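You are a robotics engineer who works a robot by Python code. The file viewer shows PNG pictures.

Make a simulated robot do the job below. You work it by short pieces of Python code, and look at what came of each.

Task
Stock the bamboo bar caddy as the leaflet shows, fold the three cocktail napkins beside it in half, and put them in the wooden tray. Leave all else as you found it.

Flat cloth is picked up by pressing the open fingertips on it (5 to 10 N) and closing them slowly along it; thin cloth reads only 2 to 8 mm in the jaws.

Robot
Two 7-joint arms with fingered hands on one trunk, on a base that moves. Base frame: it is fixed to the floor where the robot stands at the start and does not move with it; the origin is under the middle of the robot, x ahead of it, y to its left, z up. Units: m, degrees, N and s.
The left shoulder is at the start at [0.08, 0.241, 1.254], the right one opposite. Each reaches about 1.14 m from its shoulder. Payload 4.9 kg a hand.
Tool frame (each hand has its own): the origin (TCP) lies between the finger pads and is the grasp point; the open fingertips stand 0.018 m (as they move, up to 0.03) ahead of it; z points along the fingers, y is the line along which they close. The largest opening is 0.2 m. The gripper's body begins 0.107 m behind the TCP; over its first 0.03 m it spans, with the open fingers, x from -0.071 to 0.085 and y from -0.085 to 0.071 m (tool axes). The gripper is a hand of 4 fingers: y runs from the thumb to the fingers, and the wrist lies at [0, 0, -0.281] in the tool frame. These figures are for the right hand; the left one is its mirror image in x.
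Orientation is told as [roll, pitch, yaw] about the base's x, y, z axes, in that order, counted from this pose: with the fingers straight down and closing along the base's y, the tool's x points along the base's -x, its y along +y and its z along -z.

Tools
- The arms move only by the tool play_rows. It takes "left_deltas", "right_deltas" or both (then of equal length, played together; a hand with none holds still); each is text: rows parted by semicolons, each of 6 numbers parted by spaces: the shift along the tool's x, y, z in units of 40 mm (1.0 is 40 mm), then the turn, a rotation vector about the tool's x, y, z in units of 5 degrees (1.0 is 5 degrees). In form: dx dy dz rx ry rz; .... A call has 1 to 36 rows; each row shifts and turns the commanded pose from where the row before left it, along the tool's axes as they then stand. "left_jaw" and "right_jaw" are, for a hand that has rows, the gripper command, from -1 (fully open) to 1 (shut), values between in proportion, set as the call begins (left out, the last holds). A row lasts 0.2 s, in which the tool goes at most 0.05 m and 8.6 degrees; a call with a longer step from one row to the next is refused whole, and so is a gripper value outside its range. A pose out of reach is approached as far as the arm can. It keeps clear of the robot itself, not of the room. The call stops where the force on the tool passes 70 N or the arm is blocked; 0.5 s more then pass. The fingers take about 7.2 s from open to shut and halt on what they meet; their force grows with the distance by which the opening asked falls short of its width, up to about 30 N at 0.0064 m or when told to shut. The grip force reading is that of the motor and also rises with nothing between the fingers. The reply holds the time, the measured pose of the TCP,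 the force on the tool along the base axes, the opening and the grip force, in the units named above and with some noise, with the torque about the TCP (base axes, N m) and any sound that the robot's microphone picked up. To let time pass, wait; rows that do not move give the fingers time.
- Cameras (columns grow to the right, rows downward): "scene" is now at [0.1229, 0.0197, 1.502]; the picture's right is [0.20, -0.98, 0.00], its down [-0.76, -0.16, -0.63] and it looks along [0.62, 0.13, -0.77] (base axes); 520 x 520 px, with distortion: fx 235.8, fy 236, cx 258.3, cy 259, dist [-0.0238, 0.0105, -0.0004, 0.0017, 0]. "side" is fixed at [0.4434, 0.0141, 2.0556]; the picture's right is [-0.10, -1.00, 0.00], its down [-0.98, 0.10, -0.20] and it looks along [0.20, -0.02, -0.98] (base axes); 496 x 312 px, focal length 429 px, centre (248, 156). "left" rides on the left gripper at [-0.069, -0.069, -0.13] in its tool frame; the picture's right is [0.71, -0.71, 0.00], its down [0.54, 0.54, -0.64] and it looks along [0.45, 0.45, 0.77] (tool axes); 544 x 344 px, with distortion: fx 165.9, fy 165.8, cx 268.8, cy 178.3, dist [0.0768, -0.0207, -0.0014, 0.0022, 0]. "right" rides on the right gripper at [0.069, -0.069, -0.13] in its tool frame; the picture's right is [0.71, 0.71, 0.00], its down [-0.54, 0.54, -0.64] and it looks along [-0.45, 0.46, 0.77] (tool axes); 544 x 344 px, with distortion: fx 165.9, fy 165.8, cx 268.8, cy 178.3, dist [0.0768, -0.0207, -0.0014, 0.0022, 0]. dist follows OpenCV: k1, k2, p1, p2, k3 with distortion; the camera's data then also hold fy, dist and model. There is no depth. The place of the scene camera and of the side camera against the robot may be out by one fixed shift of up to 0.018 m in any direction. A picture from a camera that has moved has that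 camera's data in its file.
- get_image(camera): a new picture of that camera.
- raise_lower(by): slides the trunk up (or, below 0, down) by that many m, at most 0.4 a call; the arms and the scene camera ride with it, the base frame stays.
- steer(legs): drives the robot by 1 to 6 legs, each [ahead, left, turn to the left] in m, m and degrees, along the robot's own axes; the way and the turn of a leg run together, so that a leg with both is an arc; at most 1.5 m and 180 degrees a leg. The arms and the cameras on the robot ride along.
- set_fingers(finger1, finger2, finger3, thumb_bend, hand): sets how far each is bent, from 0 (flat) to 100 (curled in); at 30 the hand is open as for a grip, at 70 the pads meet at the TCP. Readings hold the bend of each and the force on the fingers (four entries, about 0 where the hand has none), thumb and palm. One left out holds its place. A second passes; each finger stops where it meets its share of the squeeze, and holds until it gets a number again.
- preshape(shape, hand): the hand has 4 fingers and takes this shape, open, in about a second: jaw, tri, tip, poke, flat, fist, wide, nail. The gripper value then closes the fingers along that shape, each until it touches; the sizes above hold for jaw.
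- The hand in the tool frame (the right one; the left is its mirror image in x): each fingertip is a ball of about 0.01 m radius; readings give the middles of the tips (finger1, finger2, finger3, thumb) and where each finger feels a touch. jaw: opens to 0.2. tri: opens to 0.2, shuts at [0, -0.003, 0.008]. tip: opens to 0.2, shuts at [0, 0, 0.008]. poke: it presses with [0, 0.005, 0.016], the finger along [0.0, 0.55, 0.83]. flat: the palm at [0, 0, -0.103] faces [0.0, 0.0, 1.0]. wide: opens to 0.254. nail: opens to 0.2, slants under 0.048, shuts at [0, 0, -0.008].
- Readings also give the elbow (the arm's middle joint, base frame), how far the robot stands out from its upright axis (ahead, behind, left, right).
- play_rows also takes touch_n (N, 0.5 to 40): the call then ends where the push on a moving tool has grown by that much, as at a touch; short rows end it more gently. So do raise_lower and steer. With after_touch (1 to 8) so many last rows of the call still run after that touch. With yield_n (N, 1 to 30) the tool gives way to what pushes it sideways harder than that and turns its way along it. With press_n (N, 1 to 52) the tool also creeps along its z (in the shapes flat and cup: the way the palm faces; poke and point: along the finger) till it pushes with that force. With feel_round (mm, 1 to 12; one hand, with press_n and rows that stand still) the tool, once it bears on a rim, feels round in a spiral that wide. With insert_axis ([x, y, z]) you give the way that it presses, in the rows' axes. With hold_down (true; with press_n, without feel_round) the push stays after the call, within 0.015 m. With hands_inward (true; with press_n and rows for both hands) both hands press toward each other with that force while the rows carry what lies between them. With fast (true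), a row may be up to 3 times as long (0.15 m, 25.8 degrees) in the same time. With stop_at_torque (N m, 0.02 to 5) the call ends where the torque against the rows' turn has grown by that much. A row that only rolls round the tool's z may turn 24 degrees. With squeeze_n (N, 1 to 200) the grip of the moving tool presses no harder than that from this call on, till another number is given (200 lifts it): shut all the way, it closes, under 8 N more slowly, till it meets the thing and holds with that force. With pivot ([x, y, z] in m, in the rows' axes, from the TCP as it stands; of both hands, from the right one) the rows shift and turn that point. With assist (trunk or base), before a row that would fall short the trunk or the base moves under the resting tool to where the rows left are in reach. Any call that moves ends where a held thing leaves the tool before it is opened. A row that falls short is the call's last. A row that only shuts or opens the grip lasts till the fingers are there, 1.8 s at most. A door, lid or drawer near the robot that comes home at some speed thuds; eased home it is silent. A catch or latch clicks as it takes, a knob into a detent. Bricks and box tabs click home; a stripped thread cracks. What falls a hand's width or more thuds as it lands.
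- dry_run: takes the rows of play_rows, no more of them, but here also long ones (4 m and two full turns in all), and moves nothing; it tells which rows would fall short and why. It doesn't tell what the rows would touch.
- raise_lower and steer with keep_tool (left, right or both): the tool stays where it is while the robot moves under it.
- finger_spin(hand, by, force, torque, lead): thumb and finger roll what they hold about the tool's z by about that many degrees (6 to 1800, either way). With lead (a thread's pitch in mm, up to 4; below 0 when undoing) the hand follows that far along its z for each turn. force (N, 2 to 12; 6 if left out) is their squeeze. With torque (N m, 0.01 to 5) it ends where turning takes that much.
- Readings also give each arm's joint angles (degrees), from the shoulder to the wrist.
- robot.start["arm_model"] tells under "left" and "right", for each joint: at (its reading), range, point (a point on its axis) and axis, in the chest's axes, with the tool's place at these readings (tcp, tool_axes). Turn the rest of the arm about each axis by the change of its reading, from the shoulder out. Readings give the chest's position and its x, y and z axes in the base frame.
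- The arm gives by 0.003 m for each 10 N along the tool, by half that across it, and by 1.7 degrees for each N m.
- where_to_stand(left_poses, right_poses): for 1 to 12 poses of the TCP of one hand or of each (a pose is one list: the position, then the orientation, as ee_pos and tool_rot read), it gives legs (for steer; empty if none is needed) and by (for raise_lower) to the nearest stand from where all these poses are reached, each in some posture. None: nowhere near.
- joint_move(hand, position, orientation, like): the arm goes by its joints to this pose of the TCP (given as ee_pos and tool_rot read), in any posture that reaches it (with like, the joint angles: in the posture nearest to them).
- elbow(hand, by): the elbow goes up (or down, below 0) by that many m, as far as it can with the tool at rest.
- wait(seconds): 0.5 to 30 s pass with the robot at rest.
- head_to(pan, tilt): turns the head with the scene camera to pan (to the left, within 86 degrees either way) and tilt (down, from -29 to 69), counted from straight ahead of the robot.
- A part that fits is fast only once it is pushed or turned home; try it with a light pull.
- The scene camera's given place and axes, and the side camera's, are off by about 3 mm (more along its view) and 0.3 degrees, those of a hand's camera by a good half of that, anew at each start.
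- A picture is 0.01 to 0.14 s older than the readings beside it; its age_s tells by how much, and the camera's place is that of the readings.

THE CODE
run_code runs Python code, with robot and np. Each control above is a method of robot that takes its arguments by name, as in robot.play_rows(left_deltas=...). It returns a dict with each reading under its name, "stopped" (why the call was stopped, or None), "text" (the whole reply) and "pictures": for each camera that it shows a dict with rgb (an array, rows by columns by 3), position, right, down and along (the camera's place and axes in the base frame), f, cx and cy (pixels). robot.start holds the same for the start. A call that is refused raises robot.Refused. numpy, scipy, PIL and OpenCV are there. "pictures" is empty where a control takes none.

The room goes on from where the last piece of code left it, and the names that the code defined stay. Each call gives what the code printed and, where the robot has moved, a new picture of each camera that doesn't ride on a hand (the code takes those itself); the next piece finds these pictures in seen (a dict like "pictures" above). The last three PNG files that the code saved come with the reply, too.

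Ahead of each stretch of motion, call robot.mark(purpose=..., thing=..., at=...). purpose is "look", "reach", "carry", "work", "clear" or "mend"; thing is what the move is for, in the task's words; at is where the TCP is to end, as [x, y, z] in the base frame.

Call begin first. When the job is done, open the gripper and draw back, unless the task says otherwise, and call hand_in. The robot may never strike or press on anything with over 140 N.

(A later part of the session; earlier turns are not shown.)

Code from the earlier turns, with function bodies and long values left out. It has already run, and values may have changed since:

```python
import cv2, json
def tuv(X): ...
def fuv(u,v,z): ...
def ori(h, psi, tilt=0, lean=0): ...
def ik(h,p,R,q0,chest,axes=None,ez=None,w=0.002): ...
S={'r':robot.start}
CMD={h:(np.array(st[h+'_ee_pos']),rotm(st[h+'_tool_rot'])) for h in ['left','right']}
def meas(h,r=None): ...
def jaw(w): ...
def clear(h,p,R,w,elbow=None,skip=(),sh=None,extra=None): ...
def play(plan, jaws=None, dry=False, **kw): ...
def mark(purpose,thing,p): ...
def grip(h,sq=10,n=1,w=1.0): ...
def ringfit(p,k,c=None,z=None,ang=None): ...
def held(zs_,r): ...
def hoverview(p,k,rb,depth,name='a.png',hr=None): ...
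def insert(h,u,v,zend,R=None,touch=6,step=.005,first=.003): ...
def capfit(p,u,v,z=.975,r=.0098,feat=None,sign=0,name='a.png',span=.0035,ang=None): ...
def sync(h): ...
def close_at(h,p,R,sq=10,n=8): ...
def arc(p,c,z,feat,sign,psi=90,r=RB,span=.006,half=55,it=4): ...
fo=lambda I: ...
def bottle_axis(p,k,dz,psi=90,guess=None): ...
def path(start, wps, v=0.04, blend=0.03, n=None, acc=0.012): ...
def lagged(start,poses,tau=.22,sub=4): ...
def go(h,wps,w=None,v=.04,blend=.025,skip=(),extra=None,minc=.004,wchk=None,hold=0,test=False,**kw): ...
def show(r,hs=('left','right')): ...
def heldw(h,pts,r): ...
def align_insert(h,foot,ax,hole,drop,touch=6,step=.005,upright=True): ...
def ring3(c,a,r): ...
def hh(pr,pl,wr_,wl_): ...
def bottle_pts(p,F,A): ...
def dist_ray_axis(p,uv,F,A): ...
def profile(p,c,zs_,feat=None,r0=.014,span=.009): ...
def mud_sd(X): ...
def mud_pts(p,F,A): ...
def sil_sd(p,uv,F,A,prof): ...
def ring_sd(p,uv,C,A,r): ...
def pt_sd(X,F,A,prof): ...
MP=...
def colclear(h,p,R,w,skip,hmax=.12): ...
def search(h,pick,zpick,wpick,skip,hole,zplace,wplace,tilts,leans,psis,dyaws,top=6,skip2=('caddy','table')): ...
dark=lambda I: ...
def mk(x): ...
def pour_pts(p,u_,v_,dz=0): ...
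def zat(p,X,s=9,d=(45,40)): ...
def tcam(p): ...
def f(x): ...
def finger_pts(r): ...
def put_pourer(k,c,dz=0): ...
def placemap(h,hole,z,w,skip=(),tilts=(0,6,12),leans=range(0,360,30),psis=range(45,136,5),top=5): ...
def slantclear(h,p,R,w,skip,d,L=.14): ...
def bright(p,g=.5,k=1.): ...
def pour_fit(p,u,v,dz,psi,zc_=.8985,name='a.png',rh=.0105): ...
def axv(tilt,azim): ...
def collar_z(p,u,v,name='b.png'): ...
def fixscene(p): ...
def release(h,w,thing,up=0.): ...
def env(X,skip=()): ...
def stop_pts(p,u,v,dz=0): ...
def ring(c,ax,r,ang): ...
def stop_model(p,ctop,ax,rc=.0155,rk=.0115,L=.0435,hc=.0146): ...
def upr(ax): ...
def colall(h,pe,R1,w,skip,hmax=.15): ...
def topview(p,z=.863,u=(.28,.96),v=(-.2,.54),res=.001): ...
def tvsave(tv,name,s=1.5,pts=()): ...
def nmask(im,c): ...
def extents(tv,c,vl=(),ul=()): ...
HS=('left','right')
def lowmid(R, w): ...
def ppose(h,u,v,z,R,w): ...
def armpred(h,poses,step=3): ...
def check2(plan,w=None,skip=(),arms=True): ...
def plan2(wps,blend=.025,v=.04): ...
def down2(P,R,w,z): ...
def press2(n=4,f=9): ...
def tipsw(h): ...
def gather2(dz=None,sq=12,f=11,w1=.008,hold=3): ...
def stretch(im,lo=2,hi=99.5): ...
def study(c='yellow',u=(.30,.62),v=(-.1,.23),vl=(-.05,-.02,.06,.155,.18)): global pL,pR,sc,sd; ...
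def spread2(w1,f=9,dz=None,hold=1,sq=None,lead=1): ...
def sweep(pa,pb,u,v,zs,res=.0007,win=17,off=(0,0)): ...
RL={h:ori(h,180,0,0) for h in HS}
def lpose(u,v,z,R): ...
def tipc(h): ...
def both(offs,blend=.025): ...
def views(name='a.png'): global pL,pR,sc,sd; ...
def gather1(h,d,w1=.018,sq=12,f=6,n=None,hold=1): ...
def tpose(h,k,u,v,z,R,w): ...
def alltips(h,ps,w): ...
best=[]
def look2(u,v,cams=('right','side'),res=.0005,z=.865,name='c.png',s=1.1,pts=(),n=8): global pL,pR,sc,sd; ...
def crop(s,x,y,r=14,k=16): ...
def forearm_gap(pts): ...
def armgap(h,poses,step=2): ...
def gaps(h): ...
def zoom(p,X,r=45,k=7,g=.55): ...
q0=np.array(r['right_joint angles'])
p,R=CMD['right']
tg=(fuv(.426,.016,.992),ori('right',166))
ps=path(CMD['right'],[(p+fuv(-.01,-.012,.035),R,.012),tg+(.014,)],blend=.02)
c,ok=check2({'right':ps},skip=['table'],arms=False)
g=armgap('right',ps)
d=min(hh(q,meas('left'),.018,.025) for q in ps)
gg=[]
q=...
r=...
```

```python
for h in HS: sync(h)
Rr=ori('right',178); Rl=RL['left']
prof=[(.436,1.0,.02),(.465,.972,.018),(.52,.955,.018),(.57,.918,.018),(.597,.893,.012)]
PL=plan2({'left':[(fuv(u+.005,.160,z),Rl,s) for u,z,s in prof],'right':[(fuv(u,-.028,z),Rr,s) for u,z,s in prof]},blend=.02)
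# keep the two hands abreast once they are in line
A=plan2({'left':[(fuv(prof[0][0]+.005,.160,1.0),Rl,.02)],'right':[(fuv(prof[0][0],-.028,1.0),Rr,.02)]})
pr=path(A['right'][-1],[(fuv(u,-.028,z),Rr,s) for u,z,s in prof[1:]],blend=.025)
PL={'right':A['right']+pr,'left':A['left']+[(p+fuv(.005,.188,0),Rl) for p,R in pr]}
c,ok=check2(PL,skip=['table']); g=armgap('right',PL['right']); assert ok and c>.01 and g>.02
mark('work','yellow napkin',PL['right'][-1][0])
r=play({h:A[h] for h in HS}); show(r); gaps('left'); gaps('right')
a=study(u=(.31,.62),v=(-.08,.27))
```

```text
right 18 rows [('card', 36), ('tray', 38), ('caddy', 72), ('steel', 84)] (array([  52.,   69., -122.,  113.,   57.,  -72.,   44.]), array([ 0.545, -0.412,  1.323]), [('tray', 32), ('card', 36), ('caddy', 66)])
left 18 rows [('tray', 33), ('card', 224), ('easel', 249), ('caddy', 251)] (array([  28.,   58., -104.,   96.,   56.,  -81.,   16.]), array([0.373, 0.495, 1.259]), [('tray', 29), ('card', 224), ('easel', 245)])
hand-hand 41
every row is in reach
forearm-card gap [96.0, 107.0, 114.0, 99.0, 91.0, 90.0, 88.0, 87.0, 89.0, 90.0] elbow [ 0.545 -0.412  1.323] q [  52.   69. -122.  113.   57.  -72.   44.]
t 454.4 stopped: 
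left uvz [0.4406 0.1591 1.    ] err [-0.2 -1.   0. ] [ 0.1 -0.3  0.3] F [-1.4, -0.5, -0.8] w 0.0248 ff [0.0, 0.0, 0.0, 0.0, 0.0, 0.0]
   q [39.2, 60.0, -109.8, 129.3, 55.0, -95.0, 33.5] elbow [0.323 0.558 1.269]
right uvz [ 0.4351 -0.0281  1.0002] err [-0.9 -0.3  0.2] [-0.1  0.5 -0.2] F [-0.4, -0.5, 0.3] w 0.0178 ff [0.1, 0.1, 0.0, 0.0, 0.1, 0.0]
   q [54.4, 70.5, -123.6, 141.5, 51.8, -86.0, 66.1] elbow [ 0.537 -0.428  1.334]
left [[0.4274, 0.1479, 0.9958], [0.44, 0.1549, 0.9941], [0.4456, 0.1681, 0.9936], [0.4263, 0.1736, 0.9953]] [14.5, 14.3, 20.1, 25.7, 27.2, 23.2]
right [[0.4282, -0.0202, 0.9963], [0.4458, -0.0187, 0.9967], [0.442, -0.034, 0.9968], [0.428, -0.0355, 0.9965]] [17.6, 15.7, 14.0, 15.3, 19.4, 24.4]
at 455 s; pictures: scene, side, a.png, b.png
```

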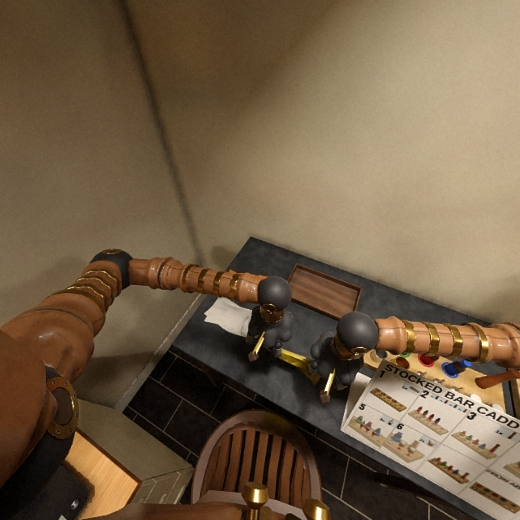

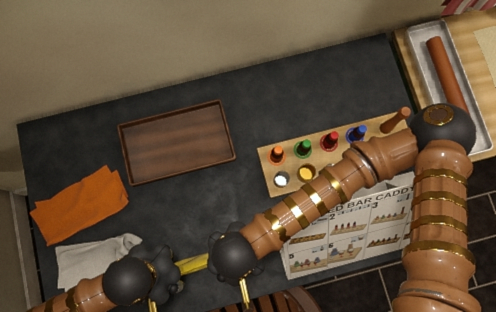

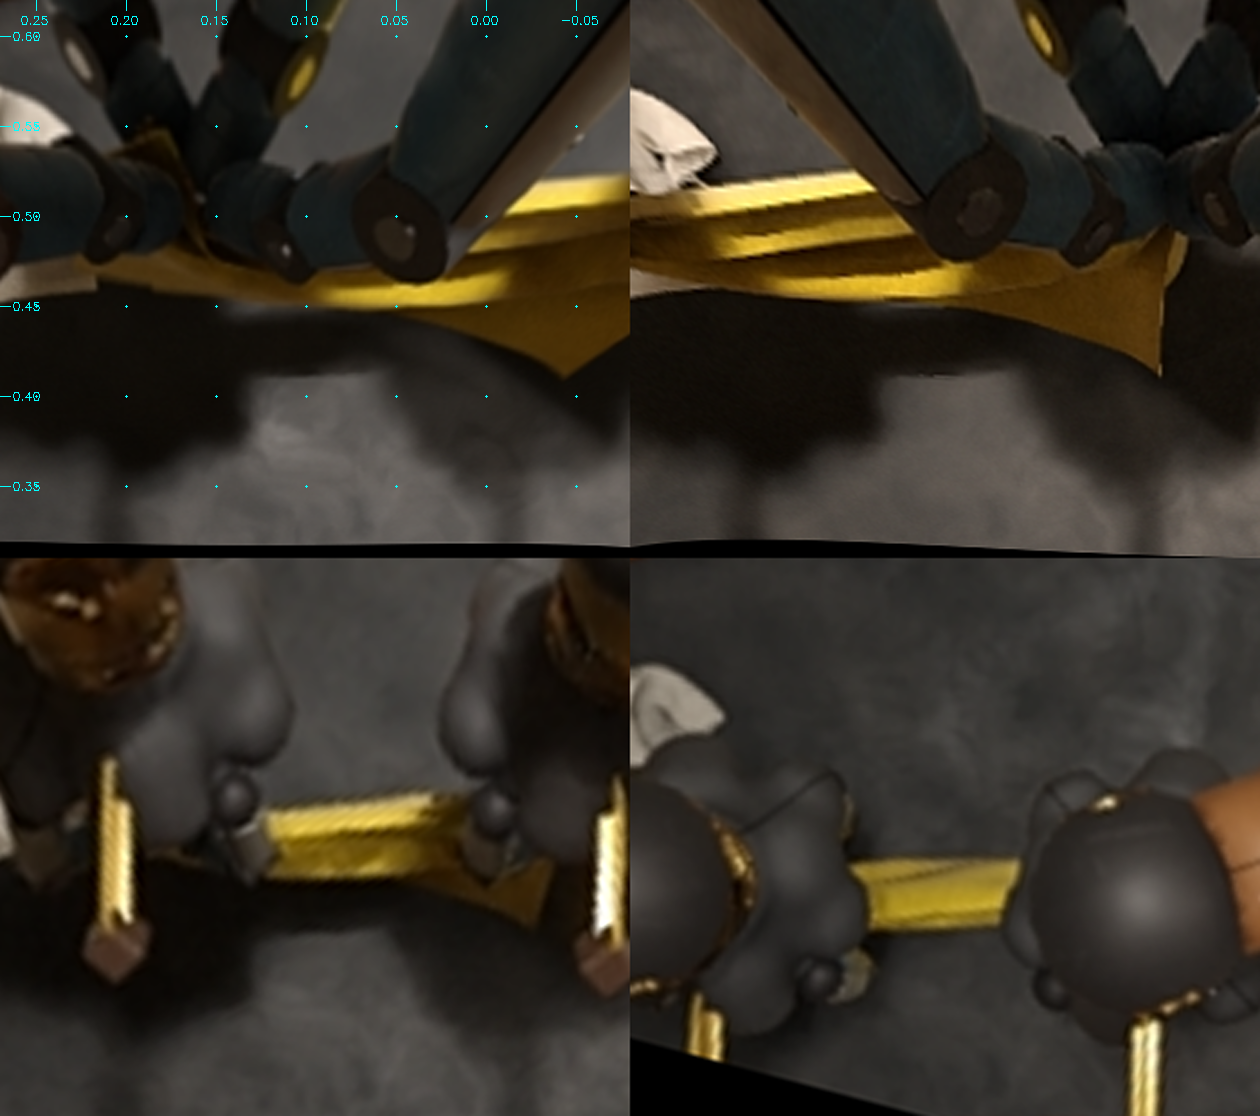

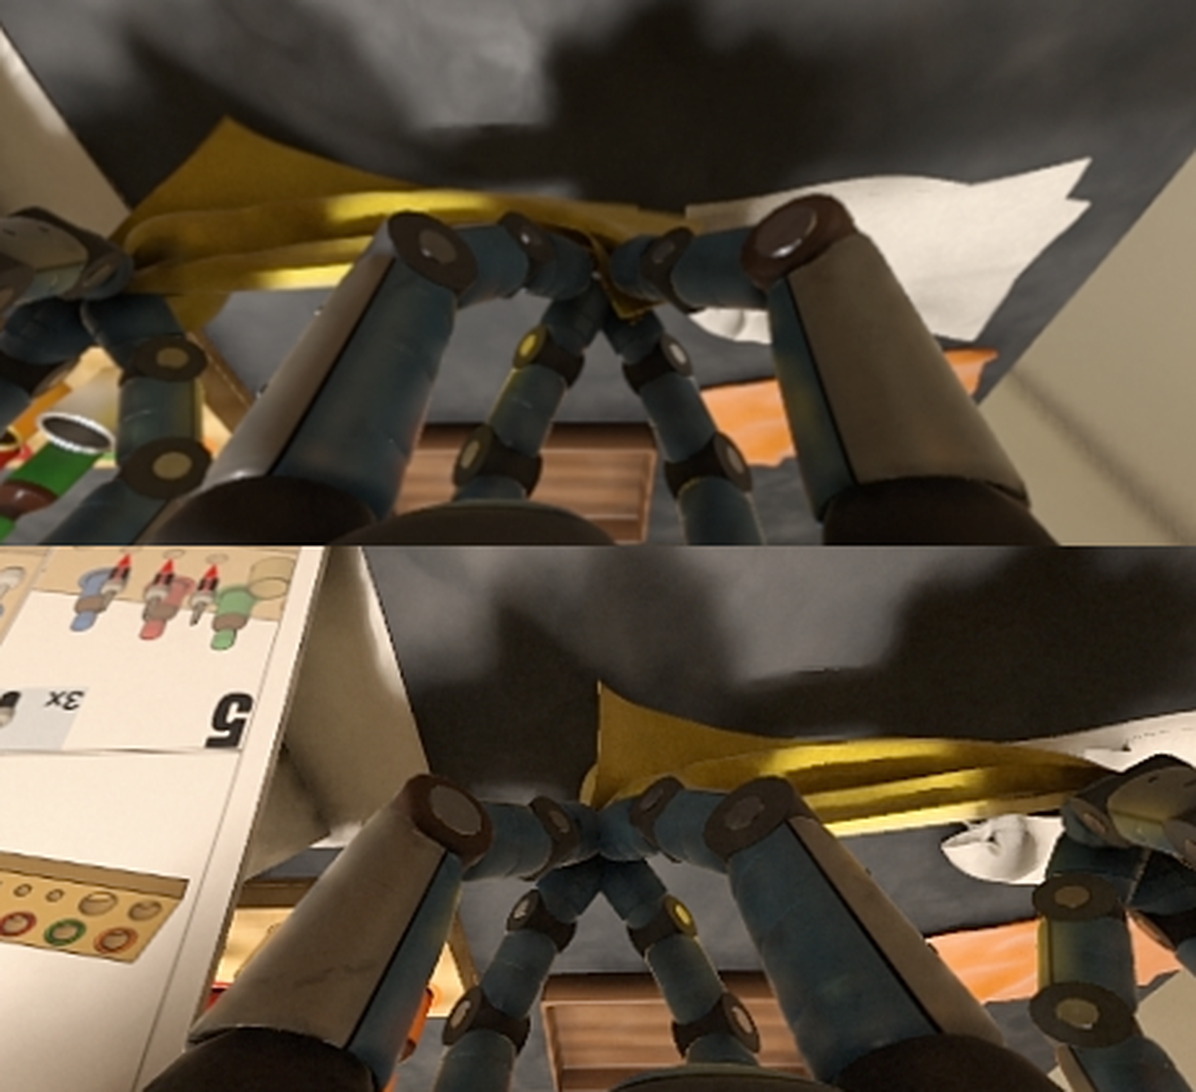

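```python
for h in HS: sync(h)
prof=[(.458,.962,.018),(.52,.950,.018),(.57,.918,.018),(.597,.893,.012)]
pr=path(CMD['right'],[(fuv(u,-.028,z),Rr,s) for u,z,s in prof],blend=.025)
PL={'right':pr,'left':[(p+fuv(.005,.188,0),Rl) for p,R in pr]}
c,ok=check2(PL,skip=['table']); g=armgap('right',PL['right']); assert ok and c>.01 and g>.02
mark('work','yellow napkin',PL['right'][-1][0])
r=play(PL); show(r); gaps('left'); gaps('right')
a=study(u=(.38,.69),v=(-.10,.25))
```

```text
right 13 rows [('card', 36), ('tray', 38), ('caddy', 72), ('steel', 84)] (array([  52.,   69., -122.,  113.,   57.,  -72.,   45.]), array([ 0.546, -0.411,  1.325]), [('tray', 32), ('card', 38), ('caddy', 66)])
left 13 rows [('tray', 33), ('card', 224), ('easel', 249), ('caddy', 251)] (array([  28.,   58., -104.,   96.,   56.,  -81.,   15.]), array([0.372, 0.494, 1.26 ]), [('tray', 29), ('card', 225), ('easel', 245)])
hand-hand 46
every row is in reach
forearm-card gap [105.0, 86.0, 84.0, 87.0, 87.0, 88.0, 91.0, 91.0] elbow [ 0.546 -0.411  1.325] q [  52.   69. -122.  113.   57.  -72.   45.]
t 458.1 stopped: 
left uvz [0.6024 0.1605 0.8939] err [0.3 0.6 0.9] [ 0.   0.  -0.3] F [-2.1, -2.8, 1.2] w 0.0248 ff [0.0, 0.0, 0.1, 0.1, 0.0, 0.0]
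   q [27.9, 58.0, -104.5, 97.3, 55.9, -81.7, 16.3] elbow [0.37  0.498 1.259]
right uvz [ 0.5979 -0.0283  0.8932] err [ 0.9 -0.2  0.2] [ 0.2  0.1 -0.1] F [0.6, 0.0, 0.4] w 0.0178 ff [0.1, 0.0, 0.1, 0.1, 0.0, 0.0]
   q [52.3, 69.1, -121.6, 113.5, 56.7, -72.2, 44.5] elbow [ 0.543 -0.412  1.325]
left [[0.5893, 0.1493, 0.8896], [0.6018, 0.1564, 0.888], [0.6073, 0.1696, 0.8875], [0.588, 0.1749, 0.8892]] [14.5, 14.3, 20.1, 25.7, 27.2, 23.2]
right [[0.5911, -0.0205, 0.8892], [0.6082, -0.019, 0.8909], [0.6054, -0.0336, 0.8902], [0.5908, -0.0358, 0.8895]] [17.2, 14.9, 14.7, 15.3, 19.5, 24.1]
at 458 s; pictures: scene, side, a.png, b.png
```

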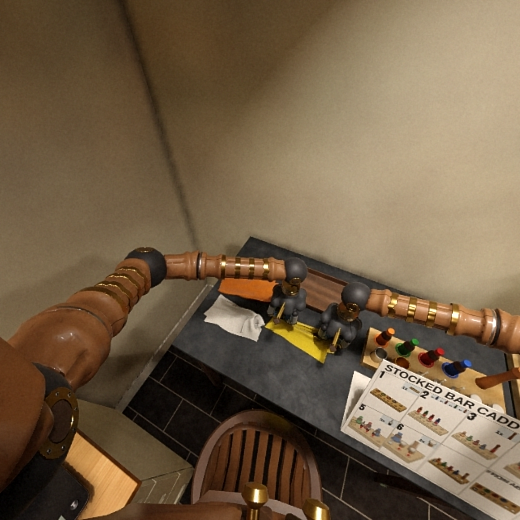

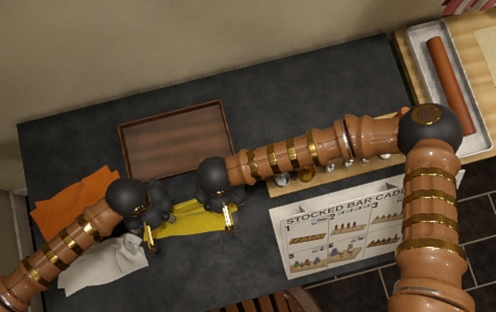

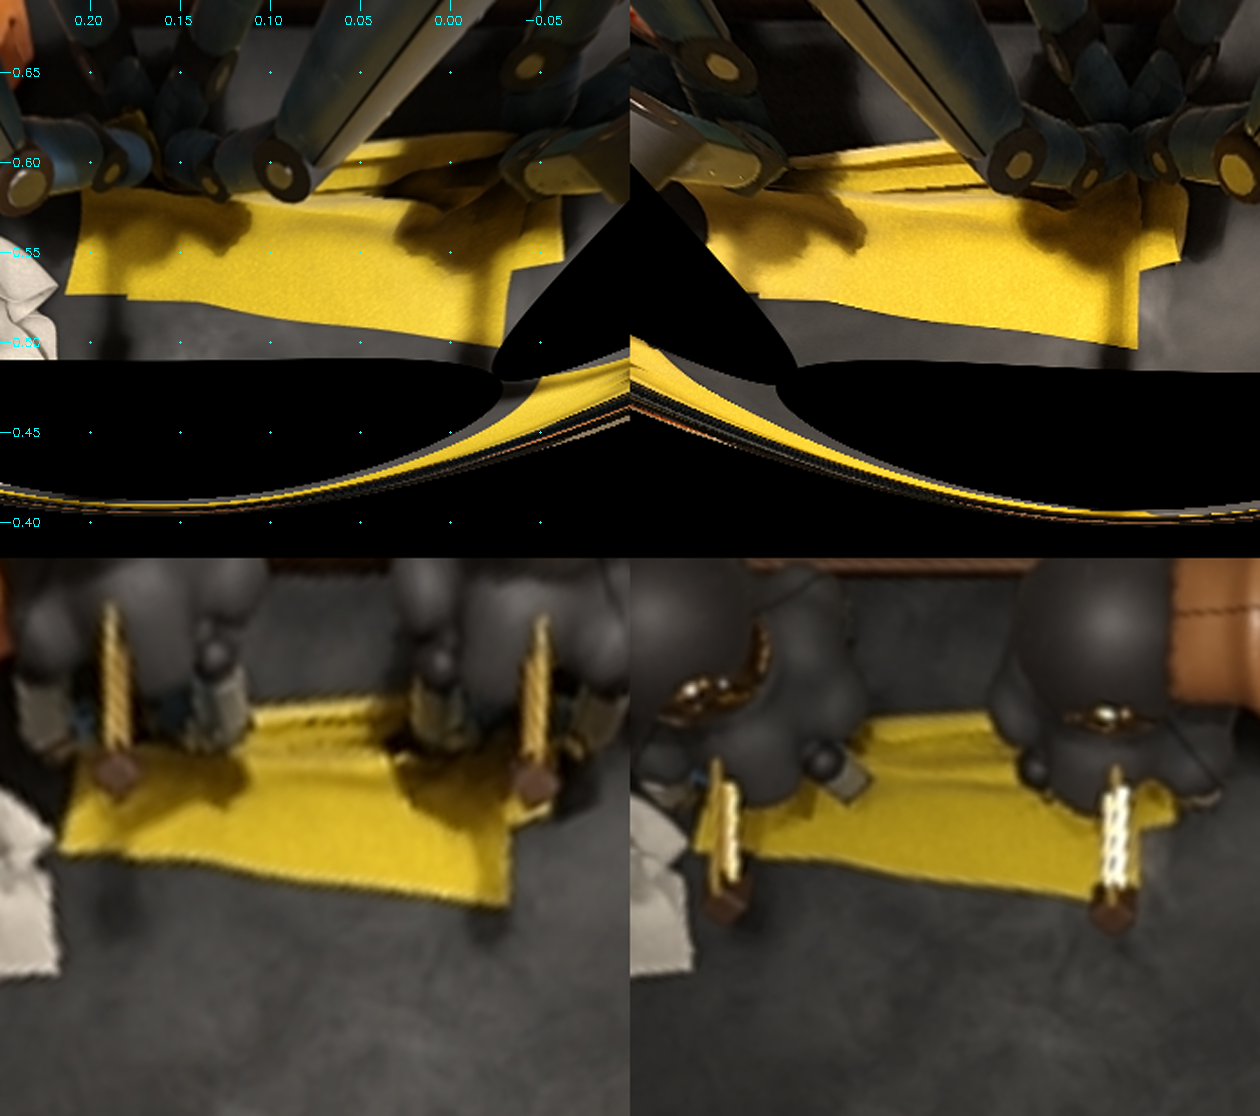

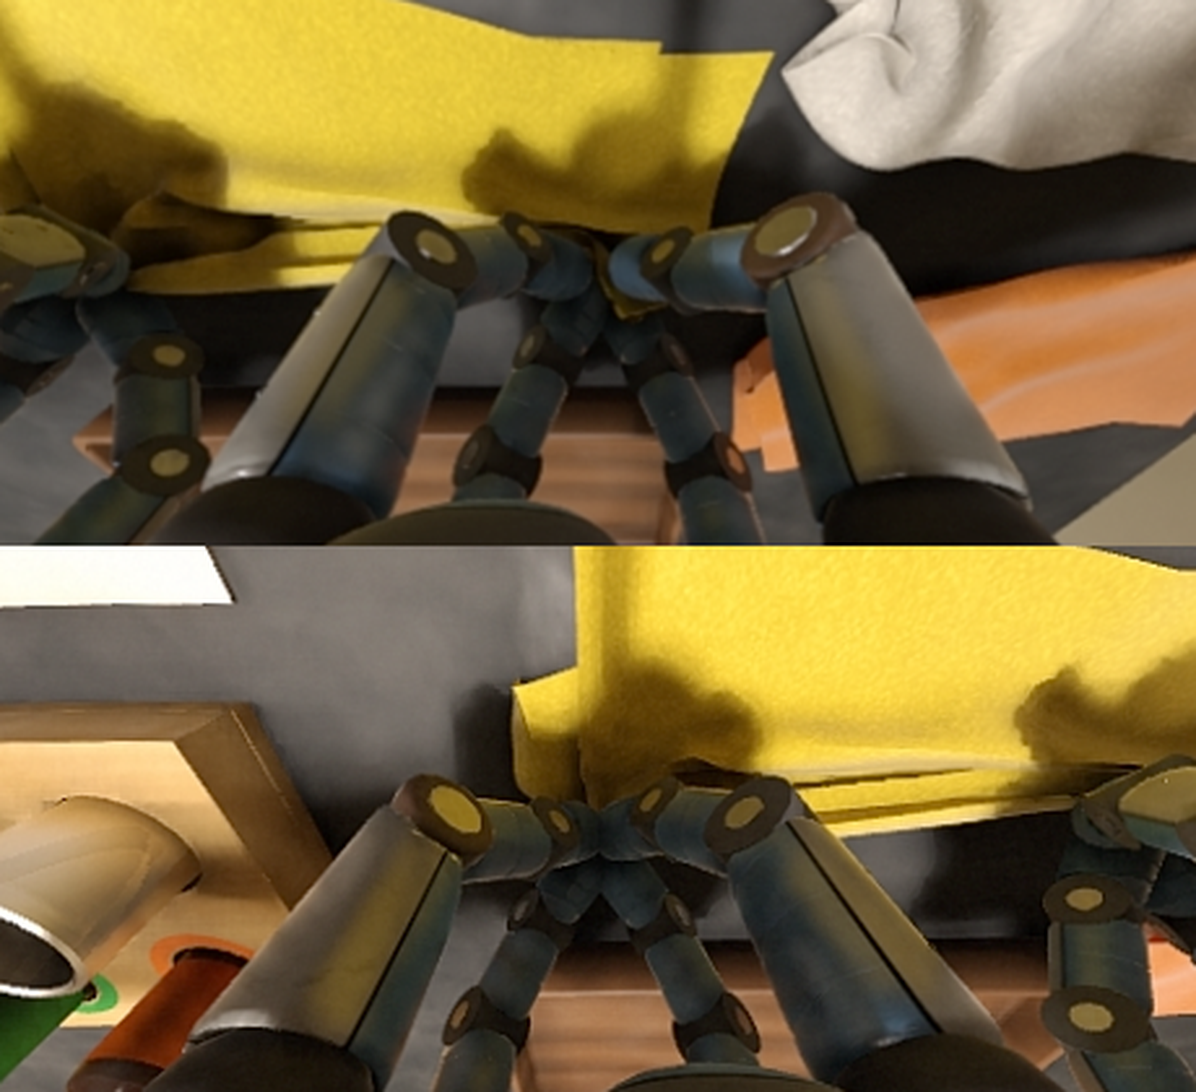

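```python
for h in HS: sync(h)
P0={h:CMD[h] for h in HS}
PL=plan2({h:[(P0[h][0]+fuv(.010,0,.004),P0[h][1],.0025),(P0[h][0]+fuv(.012,0,.05),P0[h][1],.014)] for h in HS},blend=.004); print(len(PL['left']))
c,ok=check2(PL,{h:.055 for h in HS},skip=['table']); assert ok and c>.006
mark('clear','yellow napkin',PL['right'][-1][0])
r=play(PL,{h:jaw(.055) for h in HS}); show(r)
a=study(u=(.44,.69),v=(-.10,.25))
_=look2((.47,.66),(-.09,.24),cams=('left','right'),res=.0005,s=1.0)
```

```text
8
left 8 rows [('tray', 21), ('easel', 246), ('caddy', 246), ('card', 258)] (array([  27.,   61., -101.,   99.,   60.,  -85.,   16.]), array([0.385, 0.501, 1.282]), [('tray', 22), ('easel', 246), ('caddy', 247)])
right 8 rows [('tray', 25), ('caddy', 67), ('steel', 79), ('orange', 80)] (array([  52.,   72., -117.,  116.,   62.,  -75.,   44.]), array([ 0.555, -0.419,  1.351]), [('tray', 25), ('caddy', 66), ('card', 75)])
hand-hand 47
every row is in reach
t 460.2 stopped: 
left uvz [0.6141 0.1602 0.9436] err [-0.2 -0.3 -0.3] [-0.   0.1  0. ] F [-1.4, -0.1, -0.9] w 0.0554 ff [0.0, 0.1, 0.0, 0.1, 0.0, 0.0]
   q [27.5, 60.6, -100.7, 100.1, 58.8, -85.7, 16.8] elbow [0.381 0.503 1.278]
right uvz [ 0.6094 -0.0282  0.9434] err [-0.5  0.1  0.2] [-0.1  0.   0. ] F [1.1, -2.2, 1.5] w 0.0542 ff [0.0, 0.0, 0.1, 0.0, 0.0, 0.1]
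   q [52.6, 72.7, -117.6, 116.9, 61.0, -75.0, 44.5] elbow [ 0.551 -0.42   1.353]
at 460 s; pictures: scene, side, a.png, b.png, c.png
```

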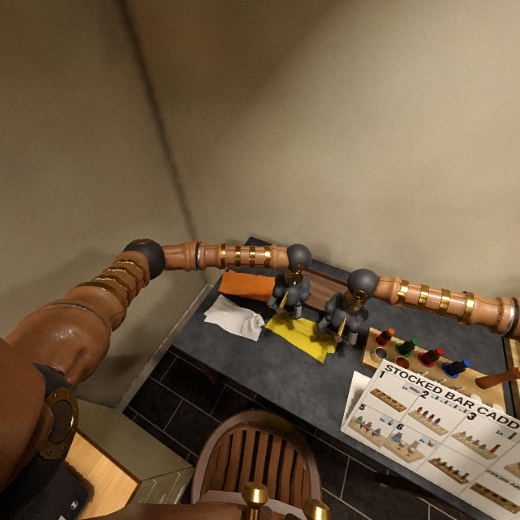

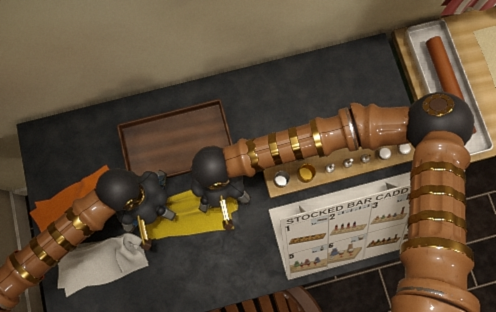

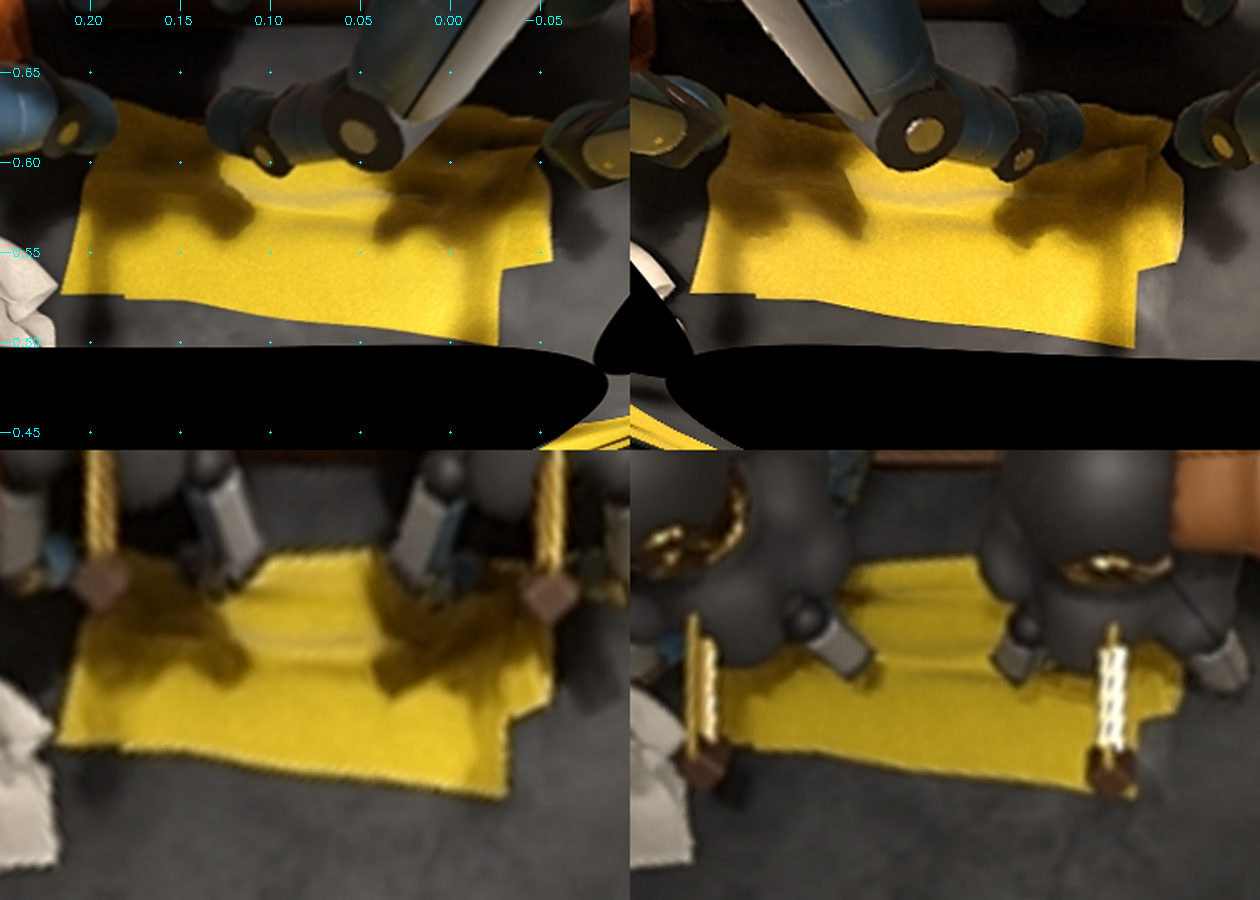

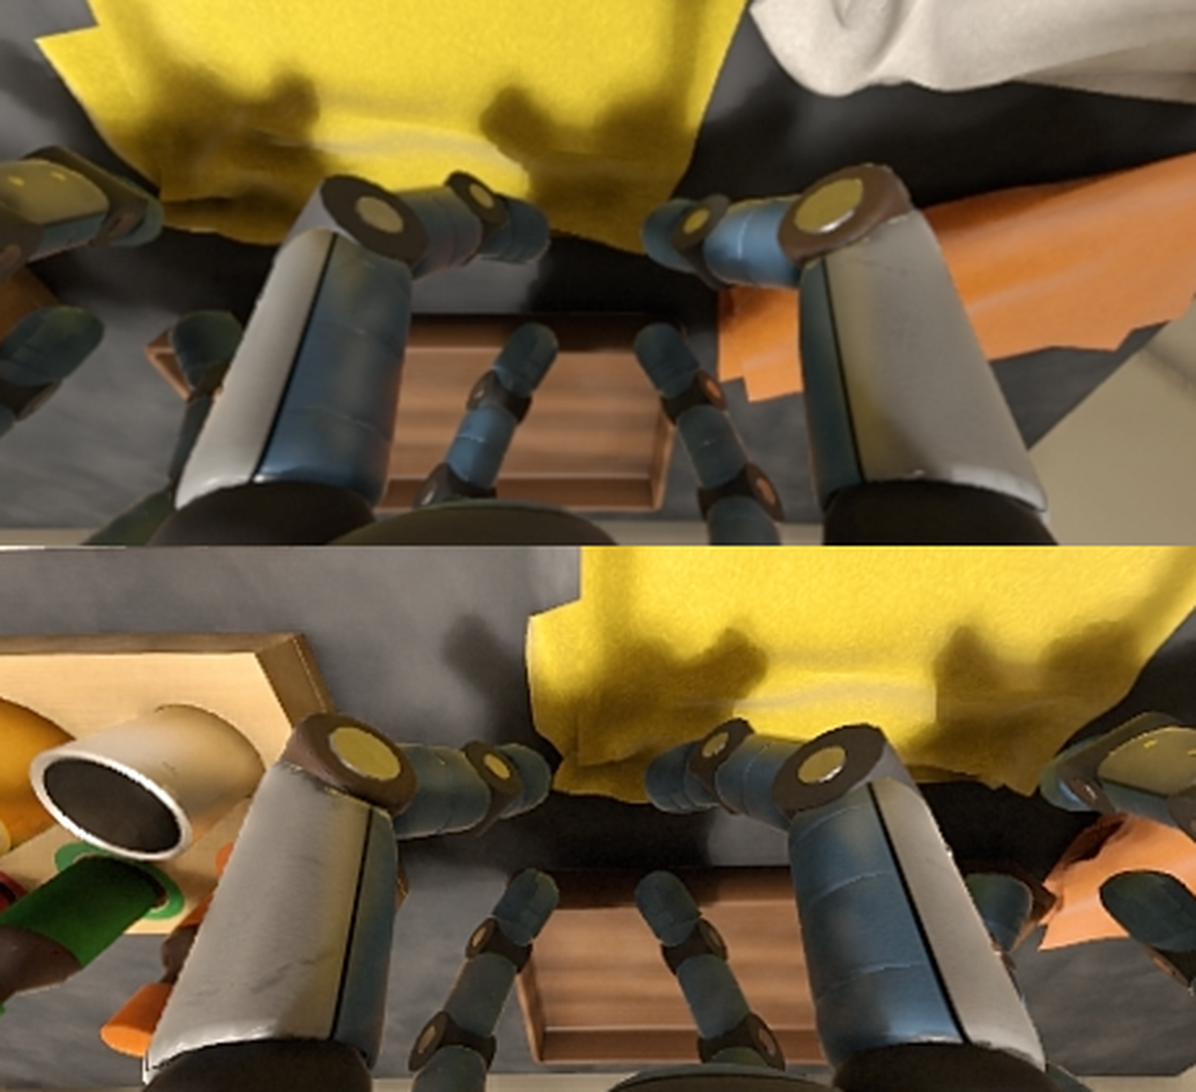

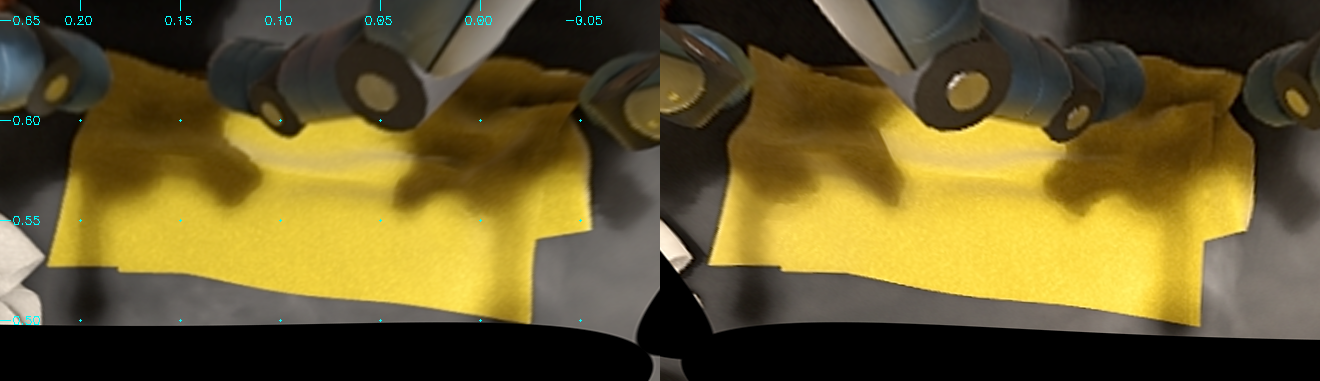

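```python
from matplotlib.path import Path as MP
poly=MP([(.495,-.034),(.62,-.058),(.64,-.05),(.64,.2),(.52,.22)])
best=[]; r=S['r']; q0=np.array(r['right_joint angles'])
for psi in (140,150,160,170,180):
  for tilt in (9,12,15):
    for dl in (0,15,30,40):
      for w in (.055,.075,.09):
        al=225+(psi-180); R=ori('right',psi,tilt,al+dl)
        A=tpose('right',3,.556,-.044,.873,R,w); B=tpose('right',3,.514,-.040,.873,R,w); okk=True
        for q in (A,B,((A[0]+B[0])/2,R)):
            t=alltips('right',q,w)[:3]
            for x in t:
                if x[2]-.873<(.0125 if poly.contains_point(x[:2]) else .003): okk=False
        if not okk: continue
        c=min(min(clear('right',*q,w,skip=['table']).values()) for q in (A,B))
        qq,e,pts=ik('right',*A,q0,r['chest position'],r['chest axes']); qq,e,pts=ik('right',*B,qq,r['chest position'],r['chest axes'])
        best.append((round(min(c,forearm_gap(pts))*1e3),round(c*1e3),round(forearm_gap(pts)*1e3),psi,tilt,dl,w,round(hh(A,meas('left'),w,.055)*1e3),np.round((t[:,2]-.873)*1e3).tolist()))
for b in sorted(best,reverse=True)[:14]: print(b)
```

```text
Traceback (most recent call last):
  File "code200", line 1, in <module>
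    from matplotlib.path import Path as MP
ModuleNotFoundError: No module named 'matplotlib'
at 460 s; pictures: none, as the robot has not moved
```

```python
poly=np.array([(.495,-.034),(.62,-.058),(.64,-.05),(.64,.2),(.52,.22)],np.float32)
best=[]; r=S['r']; q0=np.array(r['right_joint angles'])
for psi in (140,150,160,170,180):
  for tilt in (9,12,15):
    for dl in (0,15,30,40):
      for w in (.055,.075,.09):
        al=225+(psi-180); R=ori('right',psi,tilt,al+dl)
        A=tpose('right',3,.556,-.044,.873,R,w); B=tpose('right',3,.514,-.040,.873,R,w); okk=True
        for q in (A,B,((A[0]+B[0])/2,R)):
            t=alltips('right',q,w)[:3]
            for x in t:
                if x[2]-.873<(.0125 if cv2.pointPolygonTest(poly,(float(x[0]),float(x[1])),False)>=0 else .003): okk=False
        if not okk: continue
        c=min(min(clear('right',*q,w,skip=['table']).values()) for q in (A,B))
        qq,e,pts=ik('right',*A,q0,r['chest position'],r['chest axes']); qq,e,pts=ik('right',*B,qq,r['chest position'],r['chest axes'])
        best.append((round(min(c,forearm_gap(pts))*1e3),round(c*1e3),round(forearm_gap(pts)*1e3),psi,tilt,dl,w,round(hh(A,meas('left'),w,.055)*1e3),np.round((t[:,2]-.873)*1e3).tolist()))
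for b in sorted(best,reverse=True)[:14]: print(b)
```

```text
(17, 19, 17, 160, 12, 30, 0.075, 58, [13.0, 17.0, 4.0])
(15, 30, 15, 180, 15, 0, 0.09, 54, [14.0, 28.0, 14.0])
(14, 23, 14, 170, 15, 15, 0.09, 55, [17.0, 27.0, 10.0])
(12, 12, 13, 160, 15, 30, 0.09, 54, [19.0, 25.0, 5.0])
(11, 24, 11, 170, 15, 0, 0.09, 54, [14.0, 28.0, 14.0])
(11, 14, 11, 150, 12, 30, 0.075, 59, [13.0, 17.0, 4.0])
(11, 11, 18, 160, 12, 15, 0.09, 51, [14.0, 22.0, 8.0])
(10, 14, 10, 160, 15, 15, 0.09, 52, [17.0, 27.0, 10.0])
(9, 9, 22, 160, 12, 30, 0.09, 52, [16.0, 20.0, 4.0])
(8, 15, 8, 160, 15, 0, 0.09, 50, [14.0, 28.0, 14.0])
(8, 13, 8, 160, 15, 30, 0.075, 60, [17.0, 21.0, 4.0])
(6, 9, 6, 150, 15, 0, 0.09, 51, [14.0, 28.0, 14.0])
(6, 6, 7, 150, 15, 30, 0.09, 56, [19.0, 25.0, 5.0])
(5, 20, 5, 160, 15, 15, 0.075, 58, [15.0, 24.0, 9.0])
at 460 s; pictures: none, as the robot has not moved
```

```python
best=[]
for psi in (150,160,170,180):
  for tilt in (10,13,16):
    for dl in (-15,0,15,30):
      for w in (.045,.055,.07):
        al=135+(psi-180); R=ori('right',psi,tilt,al+dl)
        A=tpose('right',0,.556,-.044,.873,R,w); B=tpose('right',0,.514,-.040,.873,R,w); okk=True
        for q in (A,B,((A[0]+B[0])/2,R)):
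            t=alltips('right',q,w)[1:]
            for x in t:
                if x[2]-.873<(.0125 if cv2.pointPolygonTest(poly,(float(x[0]),float(x[1])),True)>=-.006 else .005): okk=False
        if not okk: continue
        c=min(min(clear('right',*q,w,skip=['table']).values()) for q in (A,B))
        qq,e,pts=ik('right',*A,q0,r['chest position'],r['chest axes']); qq,e,pts=ik('right',*B,qq,r['chest position'],r['chest axes'])
        best.append((round(min(c,forearm_gap(pts))*1e3),round(c*1e3),round(forearm_gap(pts)*1e3),psi,tilt,dl,w,round(hh(A,meas('left'),w,.055)*1e3),np.round((t[:,2]-.873)*1e3).tolist(),qq.round(0).tolist()))
for b in sorted(best,reverse=True)[:12]: print(b)
```

```text
(24, 24, 28, 150, 16, 0, 0.045, 64, [9.0, 18.0, 9.0], [51.0, 62.0, -126.0, 120.0, 46.0, -94.0, 84.0])
(23, 23, 40, 150, 16, -15, 0.045, 59, [6.0, 17.0, 11.0], [49.0, 63.0, -124.0, 118.0, 51.0, -92.0, 82.0])
(21, 21, 22, 180, 16, 15, 0.07, 81, [15.0, 24.0, 9.0], [52.0, 68.0, -132.0, 125.0, 34.0, -85.0, 61.0])
(20, 30, 20, 180, 16, 15, 0.055, 76, [13.0, 20.0, 7.0], [52.0, 67.0, -132.0, 125.0, 34.0, -85.0, 61.0])
(20, 20, 37, 150, 13, -15, 0.045, 70, [5.0, 14.0, 9.0], [52.0, 63.0, -125.0, 119.0, 50.0, -90.0, 80.0])
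(20, 20, 27, 150, 13, 0, 0.045, 71, [7.0, 15.0, 7.0], [53.0, 62.0, -126.0, 121.0, 45.0, -91.0, 82.0])
(19, 26, 19, 170, 16, 15, 0.055, 75, [13.0, 20.0, 7.0], [52.0, 65.0, -131.0, 124.0, 36.0, -88.0, 69.0])
(18, 20, 18, 160, 16, 15, 0.055, 75, [13.0, 20.0, 7.0], [53.0, 63.0, -129.0, 124.0, 38.0, -91.0, 77.0])
(18, 18, 39, 160, 13, -15, 0.055, 72, [6.0, 16.0, 10.0], [51.0, 65.0, -126.0, 120.0, 49.0, -88.0, 72.0])
(18, 18, 20, 170, 16, 15, 0.07, 81, [15.0, 24.0, 9.0], [53.0, 66.0, -131.0, 125.0, 36.0, -88.0, 68.0])
(17, 17, 41, 150, 16, -15, 0.055, 62, [7.0, 20.0, 13.0], [50.0, 64.0, -124.0, 118.0, 51.0, -92.0, 81.0])
(17, 17, 29, 150, 16, 0, 0.055, 69, [10.0, 21.0, 10.0], [51.0, 63.0, -126.0, 120.0, 46.0, -94.0, 83.0])
at 460 s; pictures: none, as the robot has not moved
```

```python
R=ori('right',150,16,90); w=.045
A=tpose('right',0,.556,-.045,.873,R,w); B=tpose('right',0,.514,-.043,.873,R,w)
sync('right'); ps=path(CMD['right'],[(A[0]+[0,0,.025],R,.03),A+(.008,)],blend=.012); ps2=path(A,[B+(.008,)])
c,ok=check2({'right':ps+ps2},{'right':w},skip=['table'],arms=False); g=armgap('right',ps+ps2); d=min(hh(q,meas('left'),w,.055) for q in ps+ps2); print(d)
assert ok and c>.01 and g>.02 and d>.01
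mark('work','yellow napkin',B[0])
r=play({'right':ps},{'right':jaw(w)}); sync('right'); r=play({'right':[CMD['right']]*3},press_n=8); show(r,['right']); gaps('right'); g=armgap('right',[meas('right'),B])
assert g>.012
sync('right'); p,R=CMD['right']; tg=(p+fuv(-.042,.002,0),R)
r=play({'right':path(CMD['right'],[tg+(.007,)])},press_n=7); show(r,['right']); gaps('right'); armgap('right',[meas('right')])
a=study(u=(.44,.69),v=(-.10,.25))
```

```text
right 17 rows [('caddy', 23), ('steel', 28), ('easel', 30), ('tray', 44)] 
every row is in reach
forearm-card gap [125.0, 111.0, 95.0, 83.0, 74.0, 66.0, 57.0, 49.0, 41.0, 41.0] elbow [ 0.54  -0.388  1.287] q [  49.   64. -125.  118.   52.  -92.   82.]
0.04741939791817816
t 463.6 stopped: 
right uvz [ 0.565  -0.0726  0.8868] err [0. 0. 0.] [0. 0. 0.] F [-0.5, 0.5, 6.7] w 0.0442 ff [0.1, 0.1, 0.0, 0.0, 0.0, 0.1]
   q [49.0, 65.9, -122.9, 114.0, 53.4, -89.3, 77.9] elbow [ 0.546 -0.386  1.301]
right [[0.5574, -0.0466, 0.8719], [0.5967, -0.0673, 0.8778], [0.5734, -0.1039, 0.8874], [0.5343, -0.0834, 0.8814]] [44.8, 44.4, 44.6, 44.5, 61.5, 64.5]
forearm-card gap [65.0, 42.0] elbow [ 0.541 -0.387  1.29 ] q [  49.   65. -125.  118.   52.  -91.   82.]
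t 465.5 stopped: 
right uvz [ 0.5256 -0.0724  0.8862] err [0. 0. 0.] [0. 0. 0.] F [7.3, 1.0, 7.5] w 0.0438 ff [0.0, 0.1, 0.1, 0.1, 0.1, 0.0]
   q [49.9, 64.3, -125.4, 118.5, 50.5, -91.3, 82.4] elbow [ 0.537 -0.39   1.289]
right [[0.5185, -0.0466, 0.8714], [0.5573, -0.0672, 0.8774], [0.5339, -0.1037, 0.8869], [0.4949, -0.0832, 0.8805]] [44.3, 44.4, 44.6, 44.5, 61.2, 64.5]
forearm-card gap [39.0, 39.0] elbow [ 0.539 -0.389  1.287] q [  50.   64. -125.  118.   51.  -91.   82.]
at 466 s; pictures: scene, side, a.png, b.png
```

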